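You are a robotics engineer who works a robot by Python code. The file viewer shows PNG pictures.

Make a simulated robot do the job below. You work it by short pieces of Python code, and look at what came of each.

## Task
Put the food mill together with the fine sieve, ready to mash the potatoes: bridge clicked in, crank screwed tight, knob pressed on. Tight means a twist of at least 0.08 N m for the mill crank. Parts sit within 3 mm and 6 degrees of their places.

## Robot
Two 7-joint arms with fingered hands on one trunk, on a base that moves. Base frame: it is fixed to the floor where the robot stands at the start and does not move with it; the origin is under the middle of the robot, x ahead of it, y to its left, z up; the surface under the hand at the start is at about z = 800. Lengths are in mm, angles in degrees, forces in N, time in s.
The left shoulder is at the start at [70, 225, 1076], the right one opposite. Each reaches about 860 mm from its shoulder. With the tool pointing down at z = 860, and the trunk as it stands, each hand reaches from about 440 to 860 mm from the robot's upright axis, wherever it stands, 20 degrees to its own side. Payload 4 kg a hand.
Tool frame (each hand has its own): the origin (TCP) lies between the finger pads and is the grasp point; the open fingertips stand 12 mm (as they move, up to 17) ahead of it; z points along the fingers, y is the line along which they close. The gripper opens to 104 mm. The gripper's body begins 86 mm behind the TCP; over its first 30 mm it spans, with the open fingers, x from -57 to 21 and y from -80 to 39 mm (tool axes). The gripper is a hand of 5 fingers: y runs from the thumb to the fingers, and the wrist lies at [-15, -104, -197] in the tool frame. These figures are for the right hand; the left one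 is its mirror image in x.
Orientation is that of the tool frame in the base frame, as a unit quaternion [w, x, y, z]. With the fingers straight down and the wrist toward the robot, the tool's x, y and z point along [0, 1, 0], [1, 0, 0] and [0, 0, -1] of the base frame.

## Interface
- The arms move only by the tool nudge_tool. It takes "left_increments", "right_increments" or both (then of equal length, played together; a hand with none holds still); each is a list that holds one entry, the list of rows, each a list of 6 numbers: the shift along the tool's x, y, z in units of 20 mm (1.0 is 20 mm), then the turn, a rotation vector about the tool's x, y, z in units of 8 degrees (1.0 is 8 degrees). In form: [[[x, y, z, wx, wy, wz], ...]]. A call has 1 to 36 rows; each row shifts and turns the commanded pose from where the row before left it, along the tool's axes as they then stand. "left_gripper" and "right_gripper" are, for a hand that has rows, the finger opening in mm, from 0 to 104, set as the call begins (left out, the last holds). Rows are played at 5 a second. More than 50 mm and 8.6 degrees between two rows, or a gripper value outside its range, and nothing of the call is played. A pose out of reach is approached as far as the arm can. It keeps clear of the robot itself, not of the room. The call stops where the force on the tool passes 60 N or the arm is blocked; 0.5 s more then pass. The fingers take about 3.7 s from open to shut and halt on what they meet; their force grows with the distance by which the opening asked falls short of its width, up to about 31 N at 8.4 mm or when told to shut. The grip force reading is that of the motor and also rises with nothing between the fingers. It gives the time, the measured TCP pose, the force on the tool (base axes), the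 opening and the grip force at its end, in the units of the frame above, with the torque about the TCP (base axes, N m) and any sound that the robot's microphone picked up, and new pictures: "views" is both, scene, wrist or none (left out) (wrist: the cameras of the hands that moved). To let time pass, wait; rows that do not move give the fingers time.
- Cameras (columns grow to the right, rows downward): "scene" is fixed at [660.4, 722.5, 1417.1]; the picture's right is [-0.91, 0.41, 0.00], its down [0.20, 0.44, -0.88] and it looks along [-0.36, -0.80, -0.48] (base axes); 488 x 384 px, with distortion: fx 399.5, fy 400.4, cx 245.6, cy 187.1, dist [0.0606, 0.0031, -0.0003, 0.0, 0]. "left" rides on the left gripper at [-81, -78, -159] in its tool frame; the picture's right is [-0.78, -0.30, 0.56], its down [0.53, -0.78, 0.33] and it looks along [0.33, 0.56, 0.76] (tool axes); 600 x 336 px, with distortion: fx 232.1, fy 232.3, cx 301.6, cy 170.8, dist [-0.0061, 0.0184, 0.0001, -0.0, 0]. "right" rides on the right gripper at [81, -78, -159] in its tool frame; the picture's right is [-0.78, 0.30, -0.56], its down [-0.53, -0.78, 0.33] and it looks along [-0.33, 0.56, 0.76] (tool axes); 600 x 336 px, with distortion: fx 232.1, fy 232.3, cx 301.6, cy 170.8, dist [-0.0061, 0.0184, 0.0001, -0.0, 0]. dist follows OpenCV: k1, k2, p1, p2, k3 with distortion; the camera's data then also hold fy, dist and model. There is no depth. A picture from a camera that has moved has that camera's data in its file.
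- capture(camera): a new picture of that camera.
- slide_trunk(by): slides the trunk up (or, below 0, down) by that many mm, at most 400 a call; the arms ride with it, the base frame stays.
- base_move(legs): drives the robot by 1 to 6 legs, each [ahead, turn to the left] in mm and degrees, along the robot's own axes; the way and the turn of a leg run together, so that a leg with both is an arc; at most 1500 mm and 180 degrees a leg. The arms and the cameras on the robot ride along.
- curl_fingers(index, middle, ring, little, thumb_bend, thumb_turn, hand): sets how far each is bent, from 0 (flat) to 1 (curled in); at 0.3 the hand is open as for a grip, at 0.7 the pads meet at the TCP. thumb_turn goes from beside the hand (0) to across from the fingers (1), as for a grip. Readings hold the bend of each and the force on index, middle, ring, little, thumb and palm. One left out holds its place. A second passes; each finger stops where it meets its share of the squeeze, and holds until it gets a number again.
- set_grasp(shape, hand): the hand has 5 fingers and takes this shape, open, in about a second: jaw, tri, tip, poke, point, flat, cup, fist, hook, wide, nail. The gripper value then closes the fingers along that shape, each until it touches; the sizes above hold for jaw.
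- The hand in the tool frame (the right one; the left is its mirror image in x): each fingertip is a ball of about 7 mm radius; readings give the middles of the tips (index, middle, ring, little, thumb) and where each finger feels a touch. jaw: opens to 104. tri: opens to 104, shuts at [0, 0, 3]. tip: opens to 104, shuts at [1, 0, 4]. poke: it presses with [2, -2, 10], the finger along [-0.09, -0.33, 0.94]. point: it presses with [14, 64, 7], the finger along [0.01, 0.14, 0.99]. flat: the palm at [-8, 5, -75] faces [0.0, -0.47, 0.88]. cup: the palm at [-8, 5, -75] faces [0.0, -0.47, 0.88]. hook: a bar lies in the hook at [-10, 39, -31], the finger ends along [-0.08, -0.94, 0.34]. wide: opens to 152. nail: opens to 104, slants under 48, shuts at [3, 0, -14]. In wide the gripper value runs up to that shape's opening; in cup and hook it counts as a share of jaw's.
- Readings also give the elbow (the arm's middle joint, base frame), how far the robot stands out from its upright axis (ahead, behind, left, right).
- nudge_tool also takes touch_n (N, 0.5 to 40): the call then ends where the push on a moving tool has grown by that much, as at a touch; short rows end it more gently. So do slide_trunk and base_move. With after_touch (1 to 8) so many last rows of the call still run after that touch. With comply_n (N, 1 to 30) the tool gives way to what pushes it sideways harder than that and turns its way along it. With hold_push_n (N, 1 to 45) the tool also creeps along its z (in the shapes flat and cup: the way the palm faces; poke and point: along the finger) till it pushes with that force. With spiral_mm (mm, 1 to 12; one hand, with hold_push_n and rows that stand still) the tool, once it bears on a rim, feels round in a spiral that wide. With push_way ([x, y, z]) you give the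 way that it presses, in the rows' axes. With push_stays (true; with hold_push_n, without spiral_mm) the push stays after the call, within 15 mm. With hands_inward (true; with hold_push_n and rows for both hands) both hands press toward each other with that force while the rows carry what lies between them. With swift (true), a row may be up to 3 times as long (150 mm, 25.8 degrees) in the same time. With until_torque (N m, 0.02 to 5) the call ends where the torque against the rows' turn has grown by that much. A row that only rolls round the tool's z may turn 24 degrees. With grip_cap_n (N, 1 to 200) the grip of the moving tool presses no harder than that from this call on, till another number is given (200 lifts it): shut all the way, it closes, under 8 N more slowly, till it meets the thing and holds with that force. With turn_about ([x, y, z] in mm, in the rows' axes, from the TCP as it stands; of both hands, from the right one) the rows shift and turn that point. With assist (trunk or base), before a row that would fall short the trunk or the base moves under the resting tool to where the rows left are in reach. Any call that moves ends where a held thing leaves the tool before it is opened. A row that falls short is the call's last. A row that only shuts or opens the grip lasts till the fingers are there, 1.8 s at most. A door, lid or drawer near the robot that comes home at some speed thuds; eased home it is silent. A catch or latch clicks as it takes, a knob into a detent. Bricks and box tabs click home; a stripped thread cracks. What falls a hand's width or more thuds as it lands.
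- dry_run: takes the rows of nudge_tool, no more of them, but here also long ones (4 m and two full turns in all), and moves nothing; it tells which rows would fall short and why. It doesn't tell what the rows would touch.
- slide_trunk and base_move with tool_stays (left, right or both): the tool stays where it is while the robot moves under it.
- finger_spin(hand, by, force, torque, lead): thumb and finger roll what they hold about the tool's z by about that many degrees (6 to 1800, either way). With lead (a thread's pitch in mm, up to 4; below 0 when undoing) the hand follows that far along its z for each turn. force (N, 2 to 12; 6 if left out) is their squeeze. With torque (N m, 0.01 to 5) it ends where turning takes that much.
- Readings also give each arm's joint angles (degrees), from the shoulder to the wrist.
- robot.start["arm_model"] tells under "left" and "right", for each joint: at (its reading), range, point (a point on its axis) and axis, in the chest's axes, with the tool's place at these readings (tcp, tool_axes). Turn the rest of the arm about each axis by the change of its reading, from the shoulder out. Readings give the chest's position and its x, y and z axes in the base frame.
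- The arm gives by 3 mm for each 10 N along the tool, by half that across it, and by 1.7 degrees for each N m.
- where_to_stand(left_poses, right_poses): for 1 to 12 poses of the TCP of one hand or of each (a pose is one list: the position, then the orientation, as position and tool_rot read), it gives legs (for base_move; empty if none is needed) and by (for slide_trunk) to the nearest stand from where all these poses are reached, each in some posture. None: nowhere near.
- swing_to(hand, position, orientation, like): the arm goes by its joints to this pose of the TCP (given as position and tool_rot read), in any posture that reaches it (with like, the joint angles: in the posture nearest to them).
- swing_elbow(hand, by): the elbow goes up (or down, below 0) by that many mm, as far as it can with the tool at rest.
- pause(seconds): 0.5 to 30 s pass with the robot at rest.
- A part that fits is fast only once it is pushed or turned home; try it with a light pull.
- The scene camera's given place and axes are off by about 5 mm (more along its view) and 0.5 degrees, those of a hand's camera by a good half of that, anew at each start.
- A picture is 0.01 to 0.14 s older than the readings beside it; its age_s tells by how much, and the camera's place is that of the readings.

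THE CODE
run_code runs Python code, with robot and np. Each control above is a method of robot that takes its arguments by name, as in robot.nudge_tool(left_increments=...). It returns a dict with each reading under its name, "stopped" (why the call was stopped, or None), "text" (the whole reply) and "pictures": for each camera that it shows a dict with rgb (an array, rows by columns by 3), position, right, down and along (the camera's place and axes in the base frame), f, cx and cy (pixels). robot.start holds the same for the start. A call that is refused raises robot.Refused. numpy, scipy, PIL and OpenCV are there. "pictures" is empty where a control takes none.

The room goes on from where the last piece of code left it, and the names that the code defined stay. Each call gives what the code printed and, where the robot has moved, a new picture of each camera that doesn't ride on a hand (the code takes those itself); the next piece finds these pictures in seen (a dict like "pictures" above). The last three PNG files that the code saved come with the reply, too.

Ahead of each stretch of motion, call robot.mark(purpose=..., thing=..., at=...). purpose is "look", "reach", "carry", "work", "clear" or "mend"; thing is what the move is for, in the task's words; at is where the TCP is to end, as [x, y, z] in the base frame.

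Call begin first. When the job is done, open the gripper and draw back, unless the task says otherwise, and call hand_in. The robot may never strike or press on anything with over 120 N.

Request:
begin()

```text
The code runs in /workdir/runs/start0.
time_s: 0.0
left_position: [555.8, -62.9, 1182.2]
left_tool_rot: [0.0, 0.708, 0.707, 0.0]
left_contact_force: [0.8, 0.4, -0.2]
left_torque: [0.01, 0.01, 0.0]
left_gripper_width: 103.6
left_finger_force: 0.0
left_shape: jaw
left_bend: [0.3, 0.3, 0.3, 0.3, 0.3, 0.97]
left_finger forces: [0.0, 0.0, 0.0, 0.0, 0.1, 0.0]
left_fingertips: [[-6.3, 58.2, 3.3], [11.4, 58.6, 4.0], [28.0, 59.7, -0.2], [43.2, 57.3, -20.1], [-0.4, -59.1, 2.1]]
left_joint angles: [120.3, 1.6, -76.4, 66.1, -101.7, 99.4, -117.3]
left_elbow: [353.9, 213.7, 1243.9]
right_position: [358.1, -414.1, 1123.4]
right_tool_rot: [0.0, 0.708, 0.706, 0.0]
right_contact_force: [-0.4, 0.3, -1.1]
right_torque: [0.03, -0.03, -0.01]
right_gripper_width: 103.9
right_finger_force: 0.0
right_shape: jaw
right_bend: [0.3, 0.3, 0.3, 0.3, 0.3, 0.97]
right_finger forces: [0.0, 0.2, 0.0, 0.0, 0.0, 0.0]
right_fingertips: [[6.1, 57.8, 3.6], [-10.4, 59.0, 3.7], [-27.3, 59.5, -0.2], [-42.7, 57.2, -18.7], [-0.3, -59.1, 2.1]]
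right_joint angles: [41.2, 123.1, -11.1, 117.4, 117.9, -70.7, 18.0]
right_elbow: [-35.8, -504.2, 1221.7]
trunk travel left (down, up): [-571.0, 369.0]
robot x, y, heading: [0.2, -2.6, 0.1]
stands out: [632.0, 270.0, 308.0, 580.0]
chest position: [0.3, -0.2, 1076.9]
chest axes: [[1.0, 0.0, -0.0001], [0.0, 1.0, 0.0002], [0.0001, -0.0002, 1.0]]
at 0 s; pictures: scene
```

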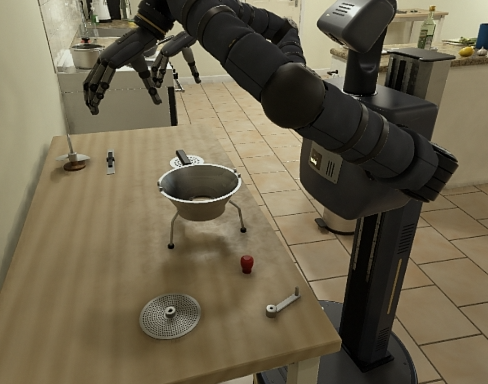

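```python
from PIL import Image
import cv2, json
print(robot.start.keys())
print(robot.start['arm_model'])
P={}
for c in ['scene','left','right']:
    r=robot.capture(camera=c)
    p=r['pictures'][c]; P[c]=p
    print(c,{k:v for k,v in p.items() if k!='rgb'})
    im=Image.fromarray(p['rgb']); im=im.resize((im.width*3,im.height*3),Image.LANCZOS); im.save(c+'.png')
print([m for m in dir(robot) if not m.startswith('_')])
```

```text
dict_keys(['stopped', 'text', 'time_s', 'left_position', 'left_tool_rot', 'left_contact_force', 'left_torque', 'left_gripper_width', 'left_finger_force', 'left_shape', 'left_bend', 'left_finger forces', 'left_fingertips', 'left_joint angles', 'left_elbow', 'right_position', 'right_tool_rot', 'right_contact_force', 'right_torque', 'right_gripper_width', 'right_finger_force', 'right_shape', 'right_bend', 'right_finger forces', 'right_fingertips', 'right_joint angles', 'right_elbow', 'trunk travel left (down, up)', 'robot x, y, heading', 'stands out', 'chest position', 'chest axes', 'pictures', 'arm_model'])
{'left': {'at': [120.31, 1.62, -76.39, 66.07, -101.69, 99.42, -117.3], 'range': [[-66.0, 170.0], [-23.0, 147.0], [-147.0, 147.0], [2.0, 144.0], [-164.0, 164.0], [-115.0, 115.0], [-172.0, 172.0]], 'point': [[69.9, 155.2, 0.0], [69.9, 225.2, 0.0], [155.3, 228.0, 50.0], [352.7, 215.2, 170.9], [395.4, 136.6, 218.3], [450.8, -48.2, 303.3], [483.9, -48.2, 259.4]], 'axis': [[0.0, -1.0, 0.0002], [-0.5047, 0.0002, 0.8633], [-0.8629, -0.0284, -0.5045], [0.4963, -0.2353, -0.8356], [-0.2632, 0.8765, -0.4031], [0.7096, 0.4589, 0.5346], [-0.6017, 0.0, 0.7987]], 'slides': [False, False, False, False, False, False, False], 'tcp': [555.3, -63.2, 106.0], 'tool_axes': [[-0.0003, 1.0, -0.0002], [1.0, 0.0003, -0.0001], [-0.0001, -0.0002, -1.0]]}, 'right': {'at': [41.17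, 123.07, -11.12, 117.4, 117.91, -70.71, 18.04], 'range': [[-66.0, 170.0], [-23.0, 147.0], [-147.0, 147.0], [2.0, 144.0], [-164.0, 164.0], [-115.0, 115.0], [-172.0, 172.0]], 'point': [[69.9, -154.8, 0.1], [69.9, -224.8, 0.1], [34.3, -307.7, 40.8], [-31.8, -503.4, 146.2], [60.4, -490.3, 185.7], [253.4, -428.7, 244.0], [286.5, -428.7, 200.1]], 'axis': [[0.0, -1.0, 0.0002], [-0.7527, -0.0001, -0.6583], [-0.3592, -0.8379, 0.4109], [-0.3961, 0.5355, 0.7459], [0.9155, 0.2923, 0.2764], [0.2473, -0.9509, 0.1864], [0.6019, 0.0, -0.7985]], 'slides': [False, False, False, False, False, False, False], 'tcp': [357.9, -413.7, 46.8], 'tool_axes': [[0.0, 1.0, 0.0], [1.0, 0.0, 0.0002], [0.0002, 0.0, -1.0]]}}
scene {'position': array([ 660.4,  722.5, 1417.1]), 'right': array([-0.9139,  0.4059,  0.    ]), 'down': array([ 0.1955,  0.4402, -0.8763]), 'along': array([-0.3557, -0.8009, -0.4817]), 'f': 399.5, 'cx': 245.6, 'cy': 187.1, 'fy': 400.4, 'dist': array([ 0.0606,  0.0031, -0.0003,  0.    ,  0.    ]), 'model': 'radial', 'age_s': 0.08}
left {'position': array([ 477.2, -145.8, 1341. ]), 'right': array([-0.2964, -0.7758, -0.5571]), 'down': array([-0.7775,  0.5347, -0.3311]), 'along': array([ 0.5547,  0.335 , -0.7617]), 'f': 232.1, 'cx': 301.6, 'cy': 170.8, 'fy': 232.3, 'dist': array([-0.0061,  0.0184,  0.0001, -0.    ,  0.    ]), 'model': 'radial', 'age_s': 0.037}
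right {'position': array([ 279.2, -333.2, 1283.4]), 'right': array([ 0.2953, -0.7761,  0.5572]), 'down': array([-0.7762, -0.5349, -0.3338]), 'along': array([ 0.5571, -0.3339, -0.7604]), 'f': 232.1, 'cx': 301.6, 'cy': 170.8, 'fy': 232.3, 'dist': array([-0.0061,  0.0184,  0.0001, -0.    ,  0.    ]), 'model': 'radial', 'age_s': 0.05}
['Refused', 'start']
at 0 s; pictures: scene.png, left.png, right.png
```

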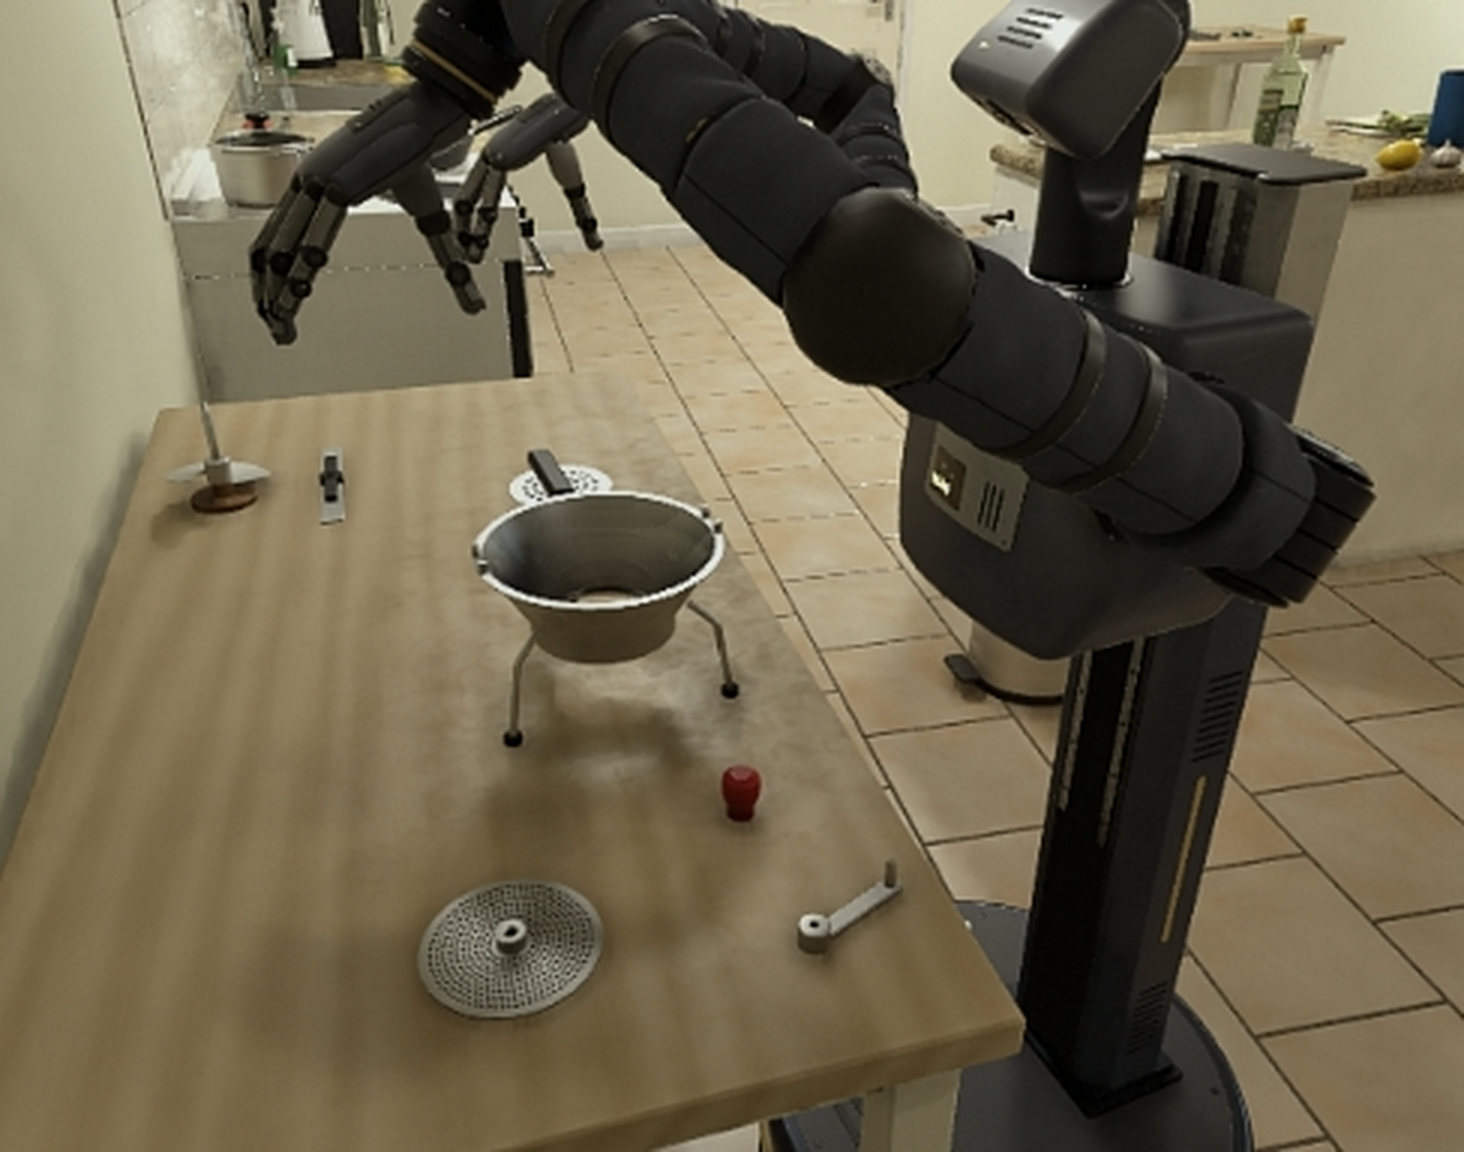

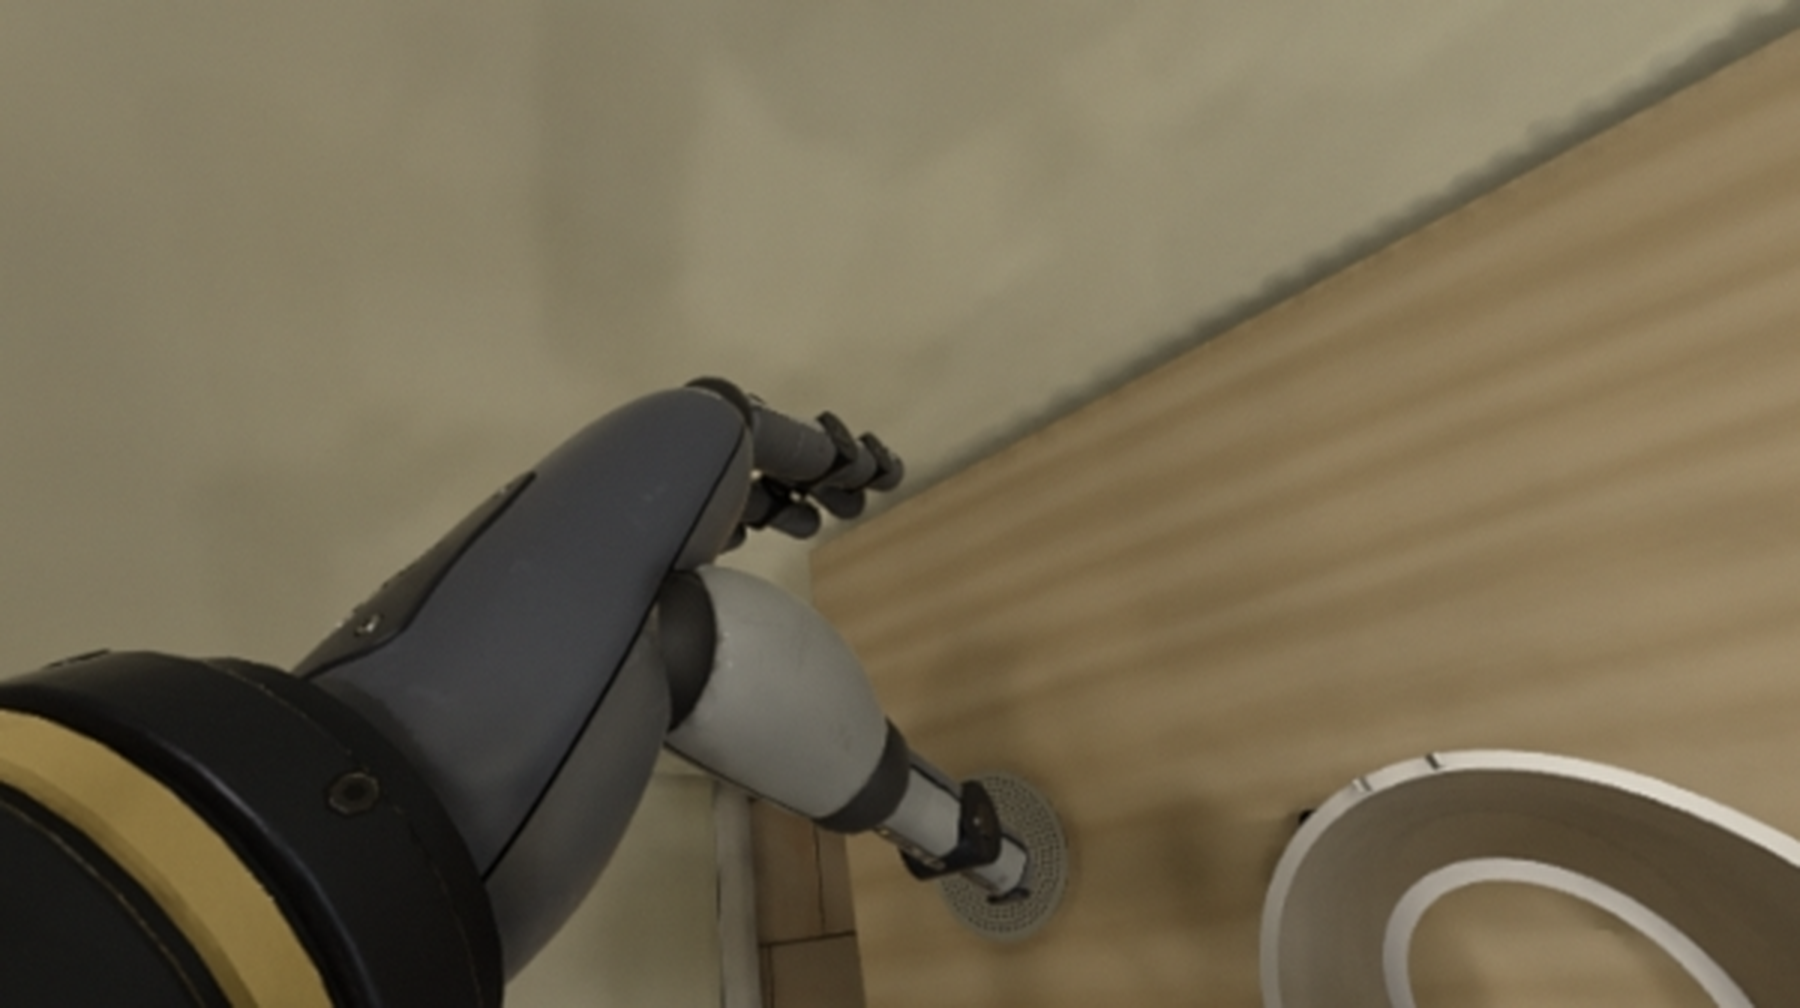

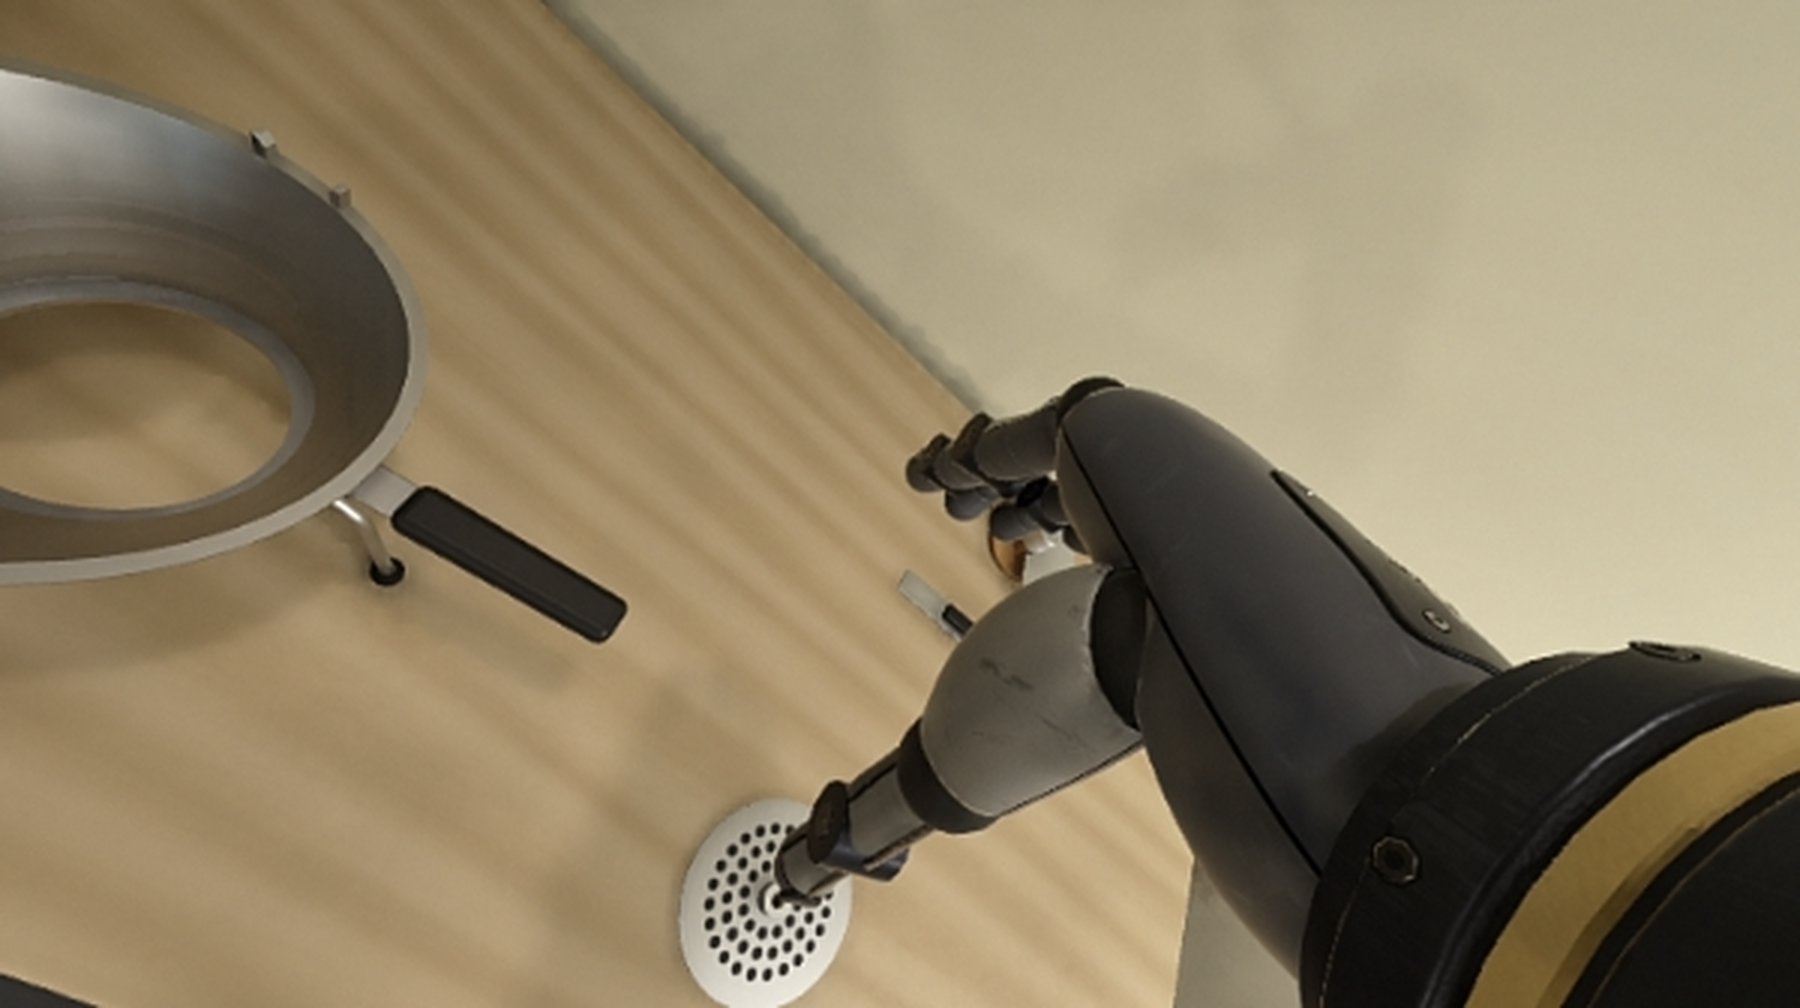

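```python
from scipy.spatial.transform import Rotation as Rot
from scipy.optimize import least_squares
from PIL import ImageDraw
np.set_printoptions(precision=2,suppress=True,linewidth=160)
def KK(p): return np.array([[p['f'],0,p['cx']],[0,p['fy'],p['cy']],[0,0,1.]])
def RR(p): return np.array([p['right'],p['down'],p['along']])
def proj(p,X):
    X=np.atleast_2d(np.array(X,float))
    Xc=(X-p['position'])@RR(p).T
    uv,_=cv2.projectPoints(Xc.reshape(-1,1,3),np.zeros(3),np.zeros(3),KK(p),np.array(p['dist'],float))
    return uv.reshape(-1,2)
def ray(p,uv):
    n=cv2.undistortPoints(np.array(uv,float).reshape(-1,1,2),KK(p),np.array(p['dist'],float)).reshape(2)
    d=RR(p).T@np.array([n[0],n[1],1]); return d/np.linalg.norm(d)
def onz(p,uv,z):
    d=ray(p,uv); o=np.array(p['position']); return o+d*(z-o[2])/d[2]
def tri(obs):
    A=np.zeros((3,3));b=np.zeros(3)
    for p,uv in obs:
        d=ray(p,uv);M=np.eye(3)-np.outer(d,d);A+=M;b+=M@p['position']
    X=np.linalg.solve(A,b)
    return X,[float(np.linalg.norm(np.cross(X-p['position'],ray(p,uv)))) for p,uv in obs]
def cap(c,n=6):
    ims=[]
    for i in range(n):
        p=robot.capture(camera=c)['pictures'][c]; ims.append(p['rgb'].astype(float))
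    p=dict(p); p['rgb']=np.clip(np.mean(ims,0)+.5,0,255).astype(np.uint8); return p
def crop(p,box,s,name,pts=None,curves=None,gain=1.0,grid=True):
    x0,y0,x1,y1=box
    a=p['rgb']
    if gain!=1: a=np.clip(255*(a/255.)**(1/gain),0,255).astype(np.uint8)
    im=Image.fromarray(a).crop(box).resize(((x1-x0)*s,(y1-y0)*s),Image.BICUBIC)
    d=ImageDraw.Draw(im)
    T=lambda u,v:((u-x0+.5)*s,(v-y0+.5)*s)
    if grid:
        st=10 if s>=5 else 50
        for u in range((x0//st+1)*st,x1,st):
            X,_=T(u,0); d.line([X,0,X,8],fill=(0,255,255)); d.text((X+2,8),str(u),fill=(0,255,255))
        for v in range((y0//st+1)*st,y1,st):
            _,Y=T(0,v); d.line([0,Y,8,Y],fill=(0,255,255)); d.text((10,Y-5),str(v),fill=(0,255,255))
    if pts is not None:
        for u,v in proj(p,pts):
            X,Y=T(u,v); d.line([X-5,Y,X+5,Y],fill=(255,0,0)); d.line([X,Y-5,X,Y+5],fill=(255,0,0))
    for c in (curves or []):
        d.line([T(u,v) for u,v in proj(p,c)],fill=(0,255,0))
    im.save(name); return im
def circ(c,r,n=72):
    t=np.linspace(0,2*np.pi,n+1); return np.array(c)+np.c_[r*np.cos(t),r*np.sin(t),0*t]
S0=cap('scene');L0=cap('left');R0=cap('right')
crop(S0,(40,120,130,190),14,'a.png')
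crop(S0,(145,140,265,260),10,'b.png')
crop(S0,(130,245,310,350),8,'c.png')
print(robot.capture(camera='scene')['text'][:300])
```

```text
taken
at 0 s; pictures: a.png, b.png, c.png
```

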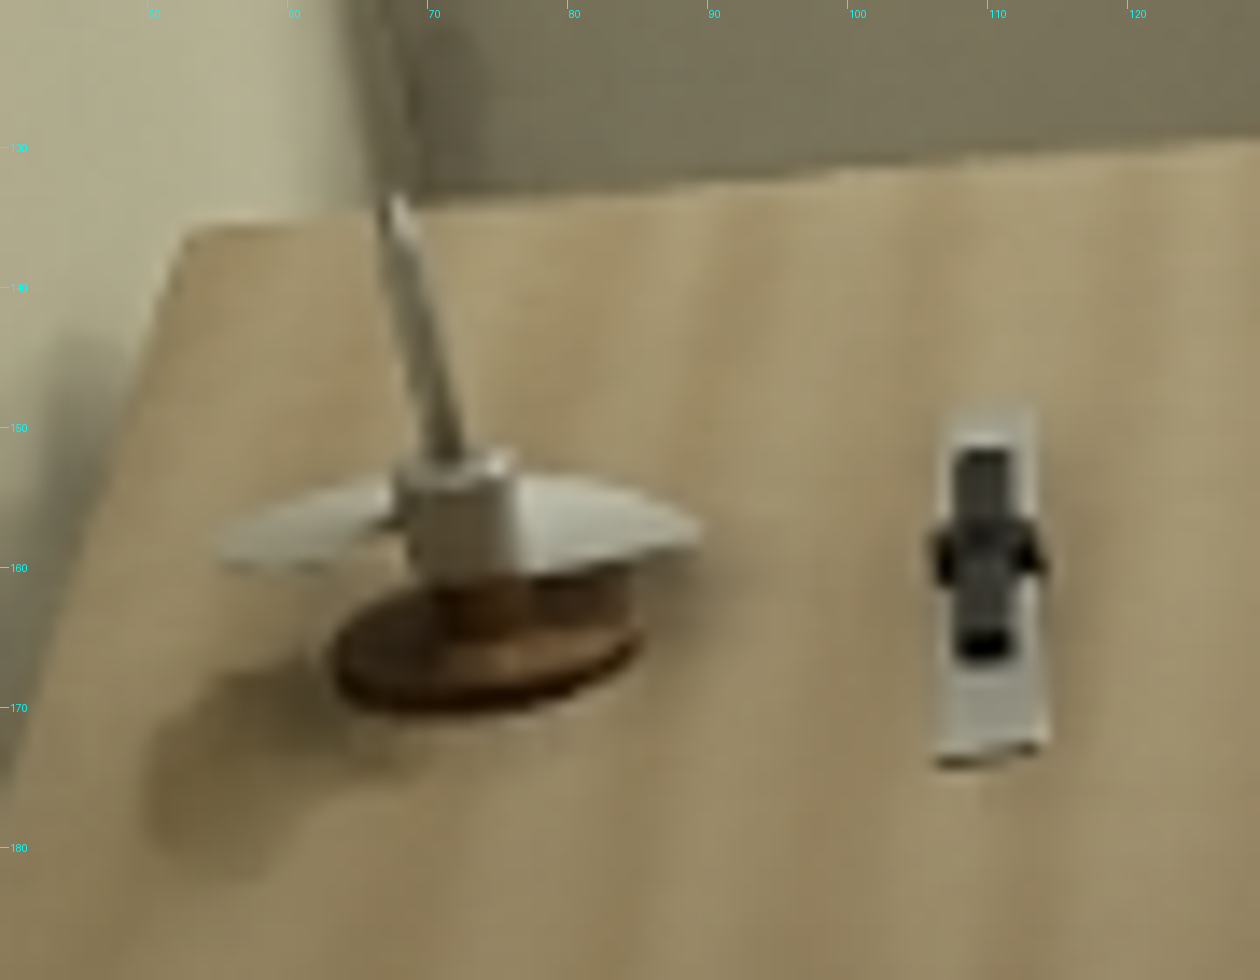

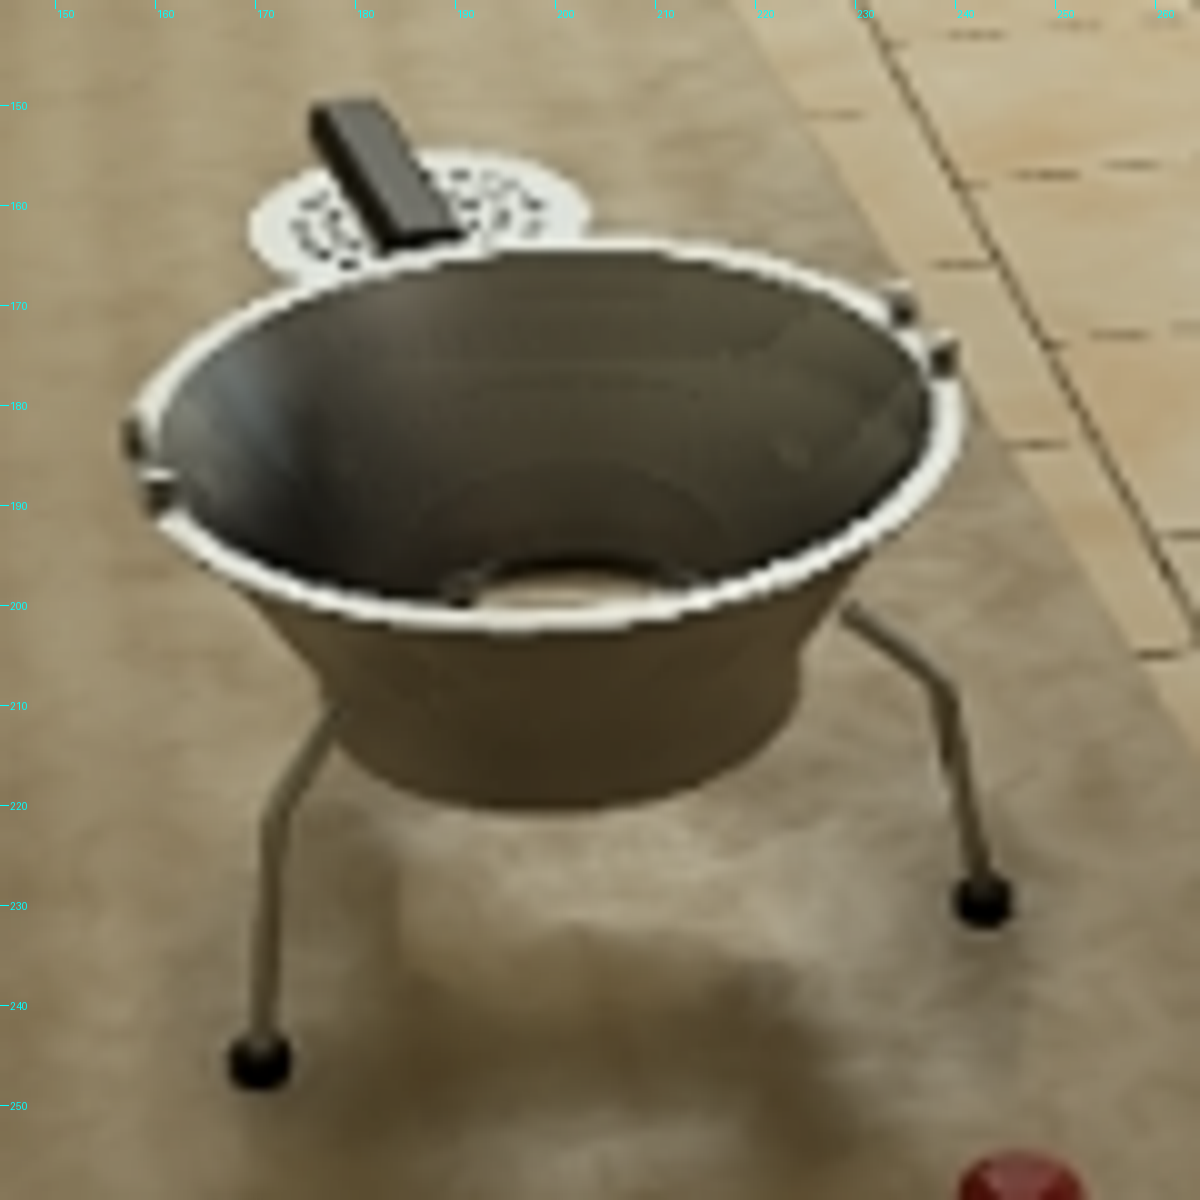

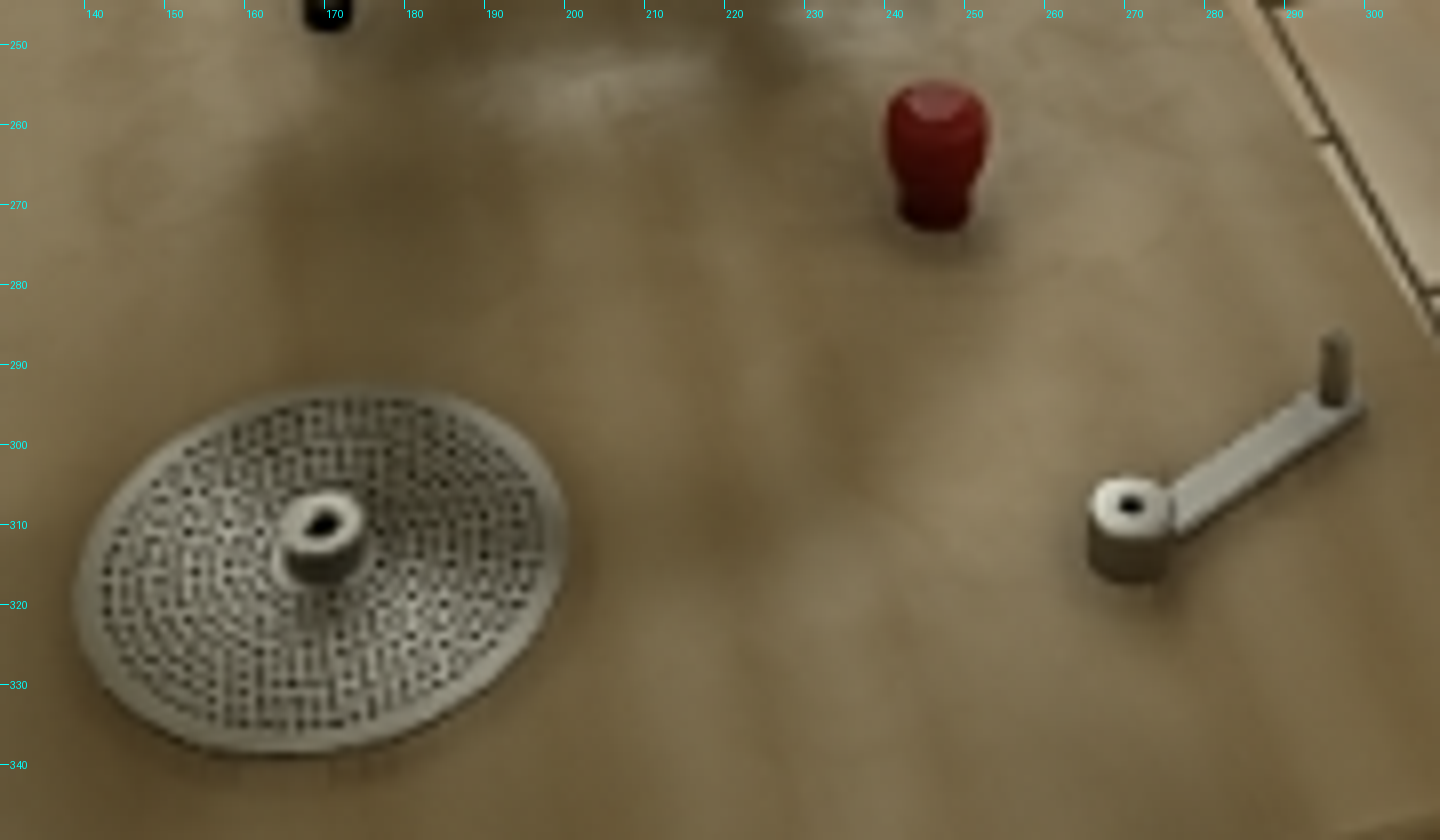

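```python
for n,uv,z in [('sieve',(169.5,315.5),801),('sievehubtop',(170,309.7),815),('knob base',(246.2,270.5),800),('knobtop',(246.5,257),836),('crankhub',(270.8,307.5),816),('crank pin base',(296,294),806),('crank pin top',(296.5,286.5),825),
 ('bridge near',(110,173.5),802),('bridge far',(110,148.5),802),('stand',(74.3,165.5),805),('footL',(170.5,245.5),806),('footR',(242.7,229.5),806),('table corner',(341,340),800),('table far corner',(53,136),800)]:
    print(n,onz(S0,uv,z))
crop(R0,(0,0,220,230),5,'a.png')
crop(L0,(400,230,600,336),7,'b.png')
crop(R0,(280,150,380,230),12,'c.png')
```

```text
sieve [562.51 124.97 801.  ]
sievehubtop [560.07 124.17 815.  ]
knob base [366.21  63.53 800.  ]
knobtop [363.92  60.02 836.  ]
crankhub [373.86 202.22 816.  ]
crank pin base [302.48 181.09 806.  ]
crank pin top [301.47 179.29 825.  ]
bridge near [ 586.6  -573.27  802.  ]
bridge far [ 557.57 -792.11  802.  ]
stand [ 690.52 -679.67  805.  ]
footL [503.84 -93.12 806.  ]
footR [311.06 -83.08 806.  ]
table corner [282.46 313.12 800.  ]
table far corner [  749.85 -1019.74   800.  ]
at 0 s; pictures: a.png, b.png, c.png
```

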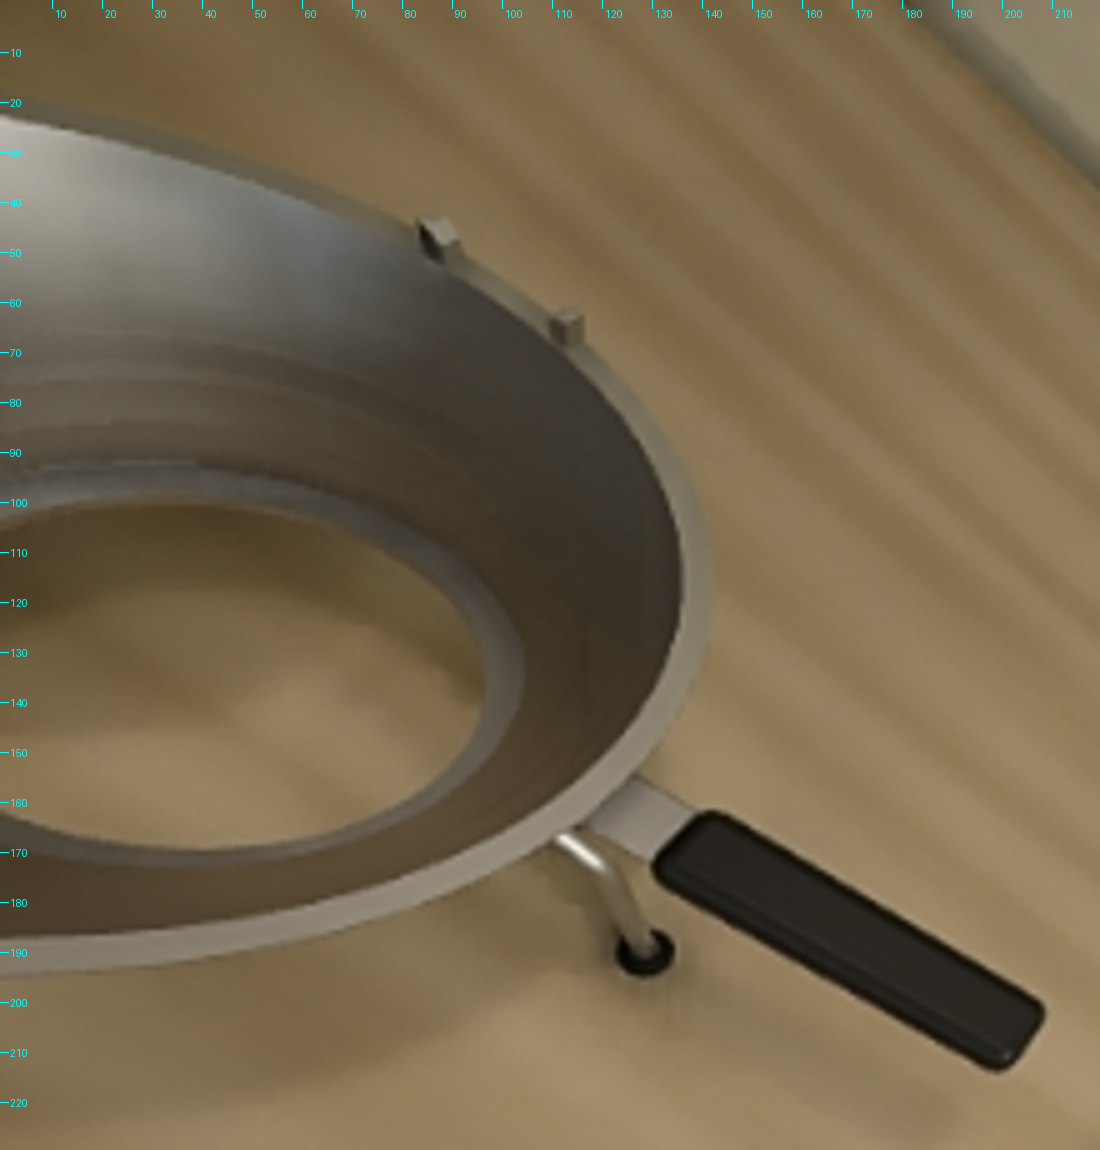

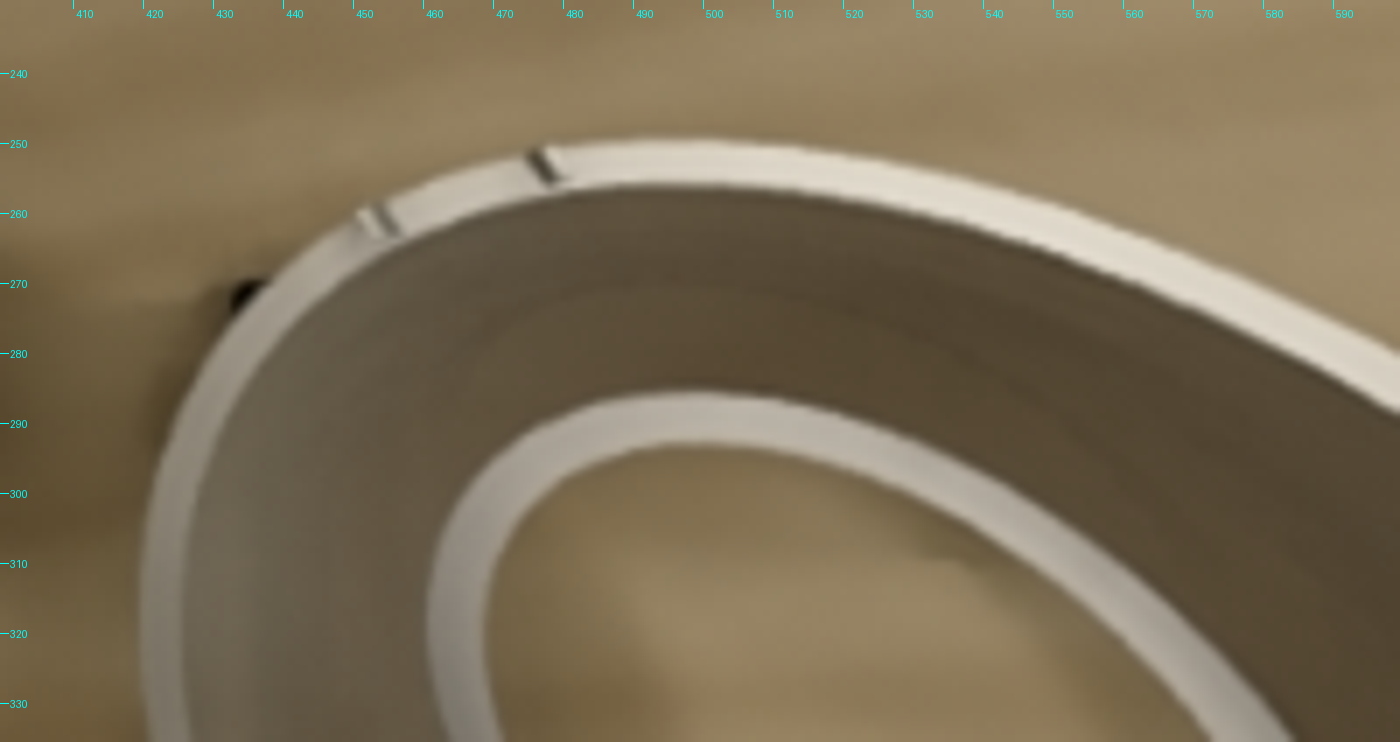

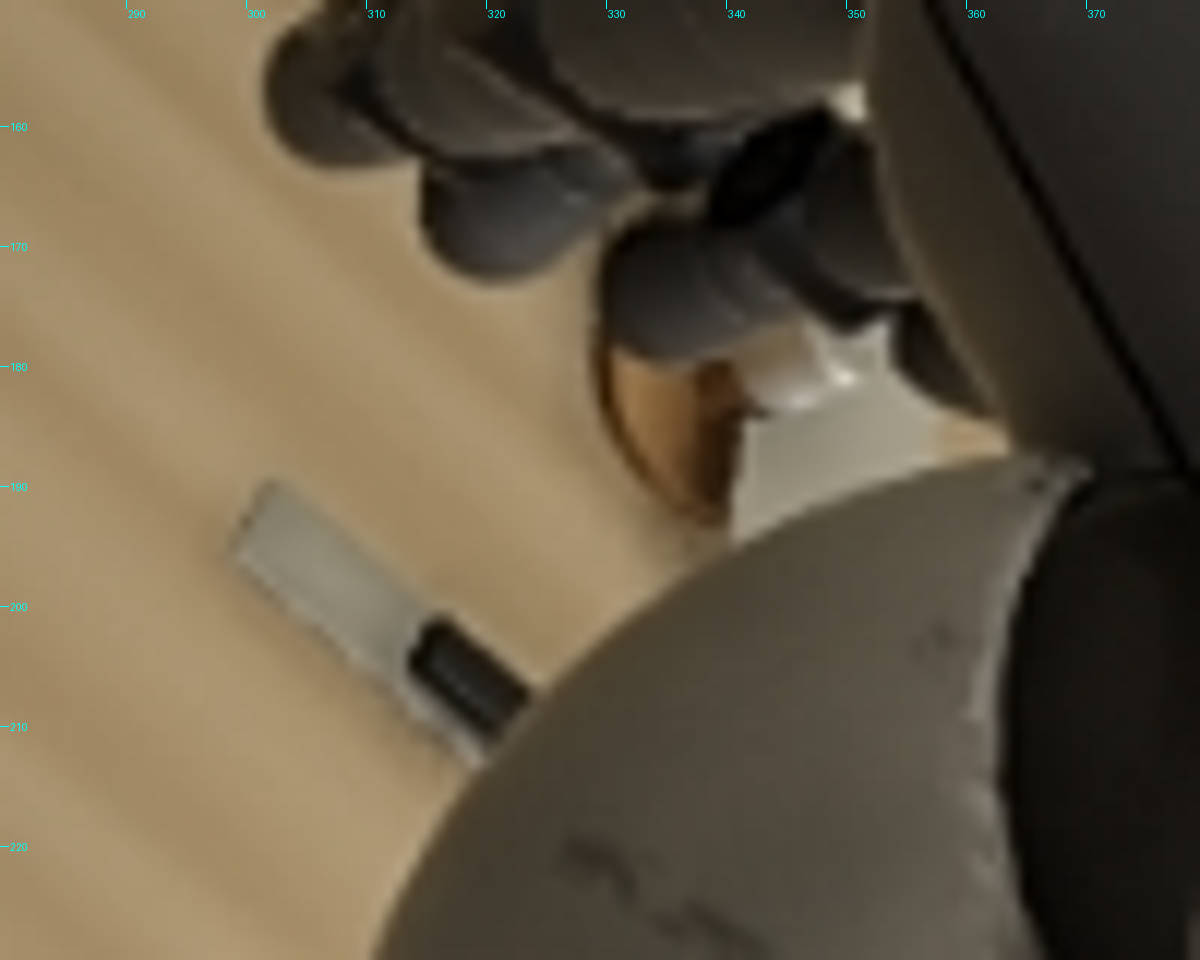

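```python
print('lug far +y',tri([(S0,(160,188.3)),(L0,(453.3,261)),(R0,(87,47))]))
print('lug far -y',tri([(S0,(158,182.5)),(L0,(477.5,253)),(R0,(113,65))]))
print('handle end',tri([(S0,(179,149.7)),(R0,(205,208))]))
print('bridge near',tri([(S0,(110,173.2)),(R0,(300.5,192.3))]))
print('coarse',tri([(S0,(186.5,161.5)),(R0,(255,302))]))
print('foot',tri([(S0,(170.5,245.5)),(L0,(436,273))]))
print('sieve',tri([(S0,(169.5,315.5)),(L0,(334,284.5))]))
from scipy.ndimage import map_coordinates, gaussian_filter
def edges(p,C,w=3,sign=0,minmag=3):
    uv=proj(p,C); t=np.gradient(uv,axis=0); t/=np.linalg.norm(t,axis=1)[:,None]; n=np.c_[t[:,1],-t[:,0]]
    if np.mean(np.sum(n*(uv-uv.mean(0)),1))<0: n=-n
    im=p['rgb'].astype(float); H,W=im.shape[:2]; out=[]
    s=np.arange(-w-.5,w+.51,.1)
    for i in range(len(uv)):
        if not(w+2<uv[i,0]<W-w-2 and w+2<uv[i,1]<H-w-2): continue
        q=uv[i]+s[:,None]*n[i]
        v=np.mean([np.stack([map_coordinates(im[...,c],[q[:,1]+k*t[i,1],q[:,0]+k*t[i,0]],order=1) for c in range(3)],1) for k in(-.7,0,.7)],0)
        g=v[10:]-v[:-10]; ss=s[5:-5]
        m=np.linalg.norm(g,axis=1)/np.sqrt(3)
        if sign: m=m*(np.sign(g.sum(1))==sign)
        m=gaussian_filter(m,3)
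        j=np.argmax(m)
        if m[j]>minmag and 0<j<len(m)-1: out.append((i,*(uv[i]+ss[j]*n[i]),m[j]))
    return np.array(out)
def rays(p,uv):
    n=cv2.undistortPoints(np.array(uv,float).reshape(-1,1,2),KK(p),np.array(p['dist'],float)).reshape(-1,2)
    d=np.c_[n,np.ones(len(n))]@RR(p); return d/np.linalg.norm(d,axis=1)[:,None]
def onzs(p,uv,z):
    d=rays(p,uv);o=np.array(p['position']);return o+d*((z-o[2])/d[:,2])[:,None]
def fitc(obs,x0,fixz=None):
    def f(x):
        z=x[2] if fixz is None else fixz
        return np.concatenate([np.linalg.norm(onzs(p,uv,z)[:,:2]-x[:2],axis=1)-x[3] for p,uv in obs])
    r=least_squares(f,x0,loss='soft_l1',f_scale=.5); return r.x,np.median(abs(r.fun))
rim_in=[(S0,[(160,182),(200,164.5),(237.5,181),(200,200.3),(175,197),(225,195.3),(180,167.7),(225,168)]),
(L0,[(425.5,320),(440,277),(500,256),(550,266),(590,284)]),(R0,[(10,24),(50,36),(100,60),(136,115),(110,162),(50,184),(5,187)])]
print(fitc(rim_in,[410,-140,970,95]))
led_in=[(L0,[(468.5,320),(480,297.5),(500,292.5),(540,305),(570,331)]),(R0,[(5,103),(40,100),(80,111),(97,136),(80,160),(40,169.5),(5,163.5)])]
print(fitc(led_in,[410,-140,900,55]))
```

```text
lug far +y (array([ 498.73, -133.74,  946.75]), [7.306731225796852, 2.5933681195754295, 5.25336244129582])
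lug far -y (array([ 497.01, -164.7 ,  946.73]), [6.740297522046697, 2.397456489921264, 4.536043704106873])
handle end (array([ 388.44, -367.63,  934.83]), [6.122368286046976, 6.122368286047123])
bridge near (array([ 581.47, -568.7 ,  799.99]), [6.983446893983787, 6.983446893983659])
coarse (array([ 315.32, -555.59,  801.37]), [9.725237730283554, 9.725237730283679])
foot (array([499.56, -93.66, 804.93]), [4.098046345065998, 4.098046345065952])
sieve (array([555.57, 119.77, 794.22]), [6.019929368046113, 6.019929368046149])
(array([ 395.6 , -145.28,  940.35,   96.86]), np.float64(1.0871229013435268))
(array([ 393.95, -144.66,  864.97,   51.78]), np.float64(0.702416634726692))
at 0 s; pictures: none, as the robot has not moved
```

```python
RD=np.array([[0,1,0],[1,0,0],[0,0,-1.]])
def Ry(yaw,pitch=0,roll=0):
    return Rot.from_euler('z',yaw,degrees=True).as_matrix()@RD@Rot.from_euler('xy',[pitch,roll],degrees=True).as_matrix()
def q2R(q): return Rot.from_quat([q[1],q[2],q[3],q[0]]).as_matrix()
def R2q(R):
    q=Rot.from_matrix(R).as_quat(); return [float(q[3]),float(q[0]),float(q[1]),float(q[2])]
def pose(p,R): return [float(v) for v in p]+R2q(R)
AM=robot.start['arm_model']
def fk(h,q):
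    m=AM[h];R=np.eye(3);t=np.zeros(3);pts=[]
    for i in range(7):
        a=np.array(m['axis'][i]);a/=np.linalg.norm(a);p=np.array(m['point'][i])
        pts.append(R@p+t)
        Ri=Rot.from_rotvec(a*np.radians(q[i]-m['at'][i])).as_matrix()
        t=R@(p-Ri@p)+t;R=R@Ri
    return R@np.array(m['tcp'])+t,R@np.array(m['tool_axes']).T,np.array(pts)
def w2s(**k):
    r=robot.where_to_stand(**k); return r['text']
for n,h,p,yaws in [('sieve','left',(556,120,812),[0,-30,-60]),('mill','left',(395,-145,878),[0,-30,-60,-90]),('crank','left',(368,198,812),[0,-30,-75,30]),('knob','left',(360,60,825),[0,-30,-60]),
  ('paddle','right',(683,-675,890),[0,-20,-40]),('bridge','right',(566,-677,812),[-8,-53,-98]),('mill','right',(395,-145,955),[-3,42,87]),('mill','left',(395,-145,975),[30,0,-60,-120,-150])]:
    for y in yaws:
        print(n,h,y,w2s(**{h+'_poses':[pose(p,Ry(y))]}))
```

```text
sieve left 0 legs: []
by: 0.0
sieve left -30 legs: []
by: 0.0
sieve left -60 legs: []
by: 0.0
mill left 0 legs: []
by: 0.0
mill left -30 legs: []
by: 0.0
mill left -60 legs: []
by: 0.0
mill left -90 legs: []
by: 0.0
crank left 0 legs: []
by: 100.0
crank left -30 legs: []
by: 100.0
crank left -75 legs: []
by: 0.0
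crank left 30 legs: []
by: 100.0
knob left 0 legs: []
by: 0.0
knob left -30 legs: []
by: 0.0
knob left -60 legs: []
by: 0.0
paddle right 0 legs: [[0.0, -71.6], [237.2, 0.0], [0.0, 71.6]]
by: 0.0
paddle right -20 legs: [[0.0, -63.4], [167.7, 0.0], [0.0, 63.4]]
by: 0.0
paddle right -40 legs: [[0.0, -63.4], [167.7, 0.0], [0.0, 63.4]]
by: 0.0
bridge right -8 legs: [[0.0, -45.0], [106.1, 0.0], [0.0, 45.0]]
by: 0.0
bridge right -53 legs: [[0.0, -45.0], [106.1, 0.0], [0.0, 45.0]]
by: 0.0
bridge right -98 legs: [[0.0, -45.0], [106.1, 0.0], [0.0, 45.0]]
by: 0.0
mill right -3 legs: []
by: 0.0
mill right 42 legs: []
by: 0.0
mill right 87 legs: []
by: 0.0
mill left 30 legs: []
by: 0.0
mill left 0 legs: []
by: 0.0
mill left -60 legs: []
by: 0.0
mill left -120 legs: []
by: 0.0
mill left -150 legs: [[75.0, 0.0]]
by: 0.0
at 0 s; pictures: scene
```

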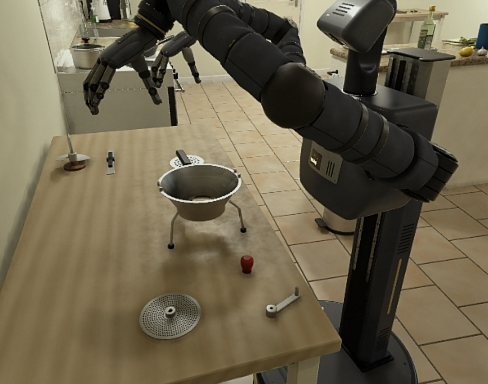

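```python
ST=robot.start
def cur(h): return np.array(ST[h+'_position'],float),q2R(ST[h+'_tool_rot'])
def row(p0,R0_,p1,R1):
    return [float(v) for v in list(R0_.T@(np.array(p1,float)-p0)/20)+list(np.degrees(Rot.from_matrix(R0_.T@R1).as_rotvec())/8)]
def dry(h,wps,start=None):
    p,R=start or cur(h);rows=[]
    for p1,R1 in wps:
        rows.append(row(p,R,p1,R1));p,R=np.array(p1,float),R1
    return robot.dry_run(**{h+'_increments':[rows]})
print(dry('right',[((566,-677,900),Ry(-8)),((566,-677,812),Ry(-8))]))
print(dry('right',[((660,-660,1000),Ry(-35)),((683,-675,890),Ry(-35))])['text'])
print(dry('left',[((556,120,900),Ry(-20)),((556,120,812),Ry(-20)),((556,120,1000),Ry(-20)),((395,-145,1000),Ry(-45)),((395,-145,875),Ry(-45))])['text'])
for uv in [(341,340),(286,245),(219,140),(210,124)]: print(onz(S0,uv,800))
print(onz(R0,(0,325),800),onz(R0,(32,335),800))
for h in ['left','right']:
    q=np.array(AM[h]['at']);q[3]=2;_,_,pts=fk(h,q);print(np.linalg.norm(pts[5]-pts[1]))
L=[pose((556,120,812),Ry(0)),pose((395,-145,878),Ry(-30)),pose((368,198,812),Ry(-75)),pose((360,60,825),Ry(-30))]
Rr=[pose((683,-675,890),Ry(-25)),pose((566,-677,812),Ry(-8)),pose((395,-145,955),Ry(87))]
print(w2s(left_poses=L,right_poses=Rr))
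```

```text
{'stopped': None, 'text': 'every row is in reach\nright fingertips at the last pose, as now bent (base frame): [[625.0, -678.0, 809.0], [624.0, -695.0, 808.0], [621.0, -712.0, 812.0], [617.0, -727.0, 831.0], [508.0, -668.0, 810.0]]', 'every row is in reach': '', 'right fingertips at the last pose, as now bent (base frame)': [[625.0, -678.0, 809.0], [624.0, -695.0, 808.0], [621.0, -712.0, 812.0], [617.0, -727.0, 831.0], [508.0, -668.0, 810.0]], 'pictures': {}}
right hand would fall short: row 2 (row 2: joint 1, 5 at its end (1 is at the shoulder); short by 104.0 mm and 0.0 degrees; no clear posture reaches the last pose from here; it does with the base 100.0 mm ahead and 0.0 to the left; it does with the tool turned by [-17.0, -25.0, 0.0] degrees about the base axes; with assist the robot looks for a place from which the rows are in reach)
right fingertips at the last pose, as now bent (base frame): [[735.0, -702.0, 887.0], [726.0, -717.0, 886.0], [716.0, -730.0, 890.0], [706.0, -742.0, 909.0], [635.0, -640.0, 888.0]]
every row is in reach
left fingertips at the last pose, as now bent (base frame): [[431.0, -191.0, 872.0], [444.0, -180.0, 871.0], [457.0, -168.0, 875.0], [465.0, -156.0, 894.0], [353.0, -104.0, 873.0]]
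[282.46 313.12 800.  ]
[234.52  15.93 800.  ]
[ 142.45 -710.68  800.  ]
[ 112.79 -903.65  800.  ]
[ 193.29 -249.96  800.  ] [ 189.65 -282.66  800.  ]
640.6328964044118
640.5839913798283
legs: [[0.0, -90.0], [225.0, 0.0], [0.0, 105.0]]
by: 0.0
at 0 s; pictures: scene
```

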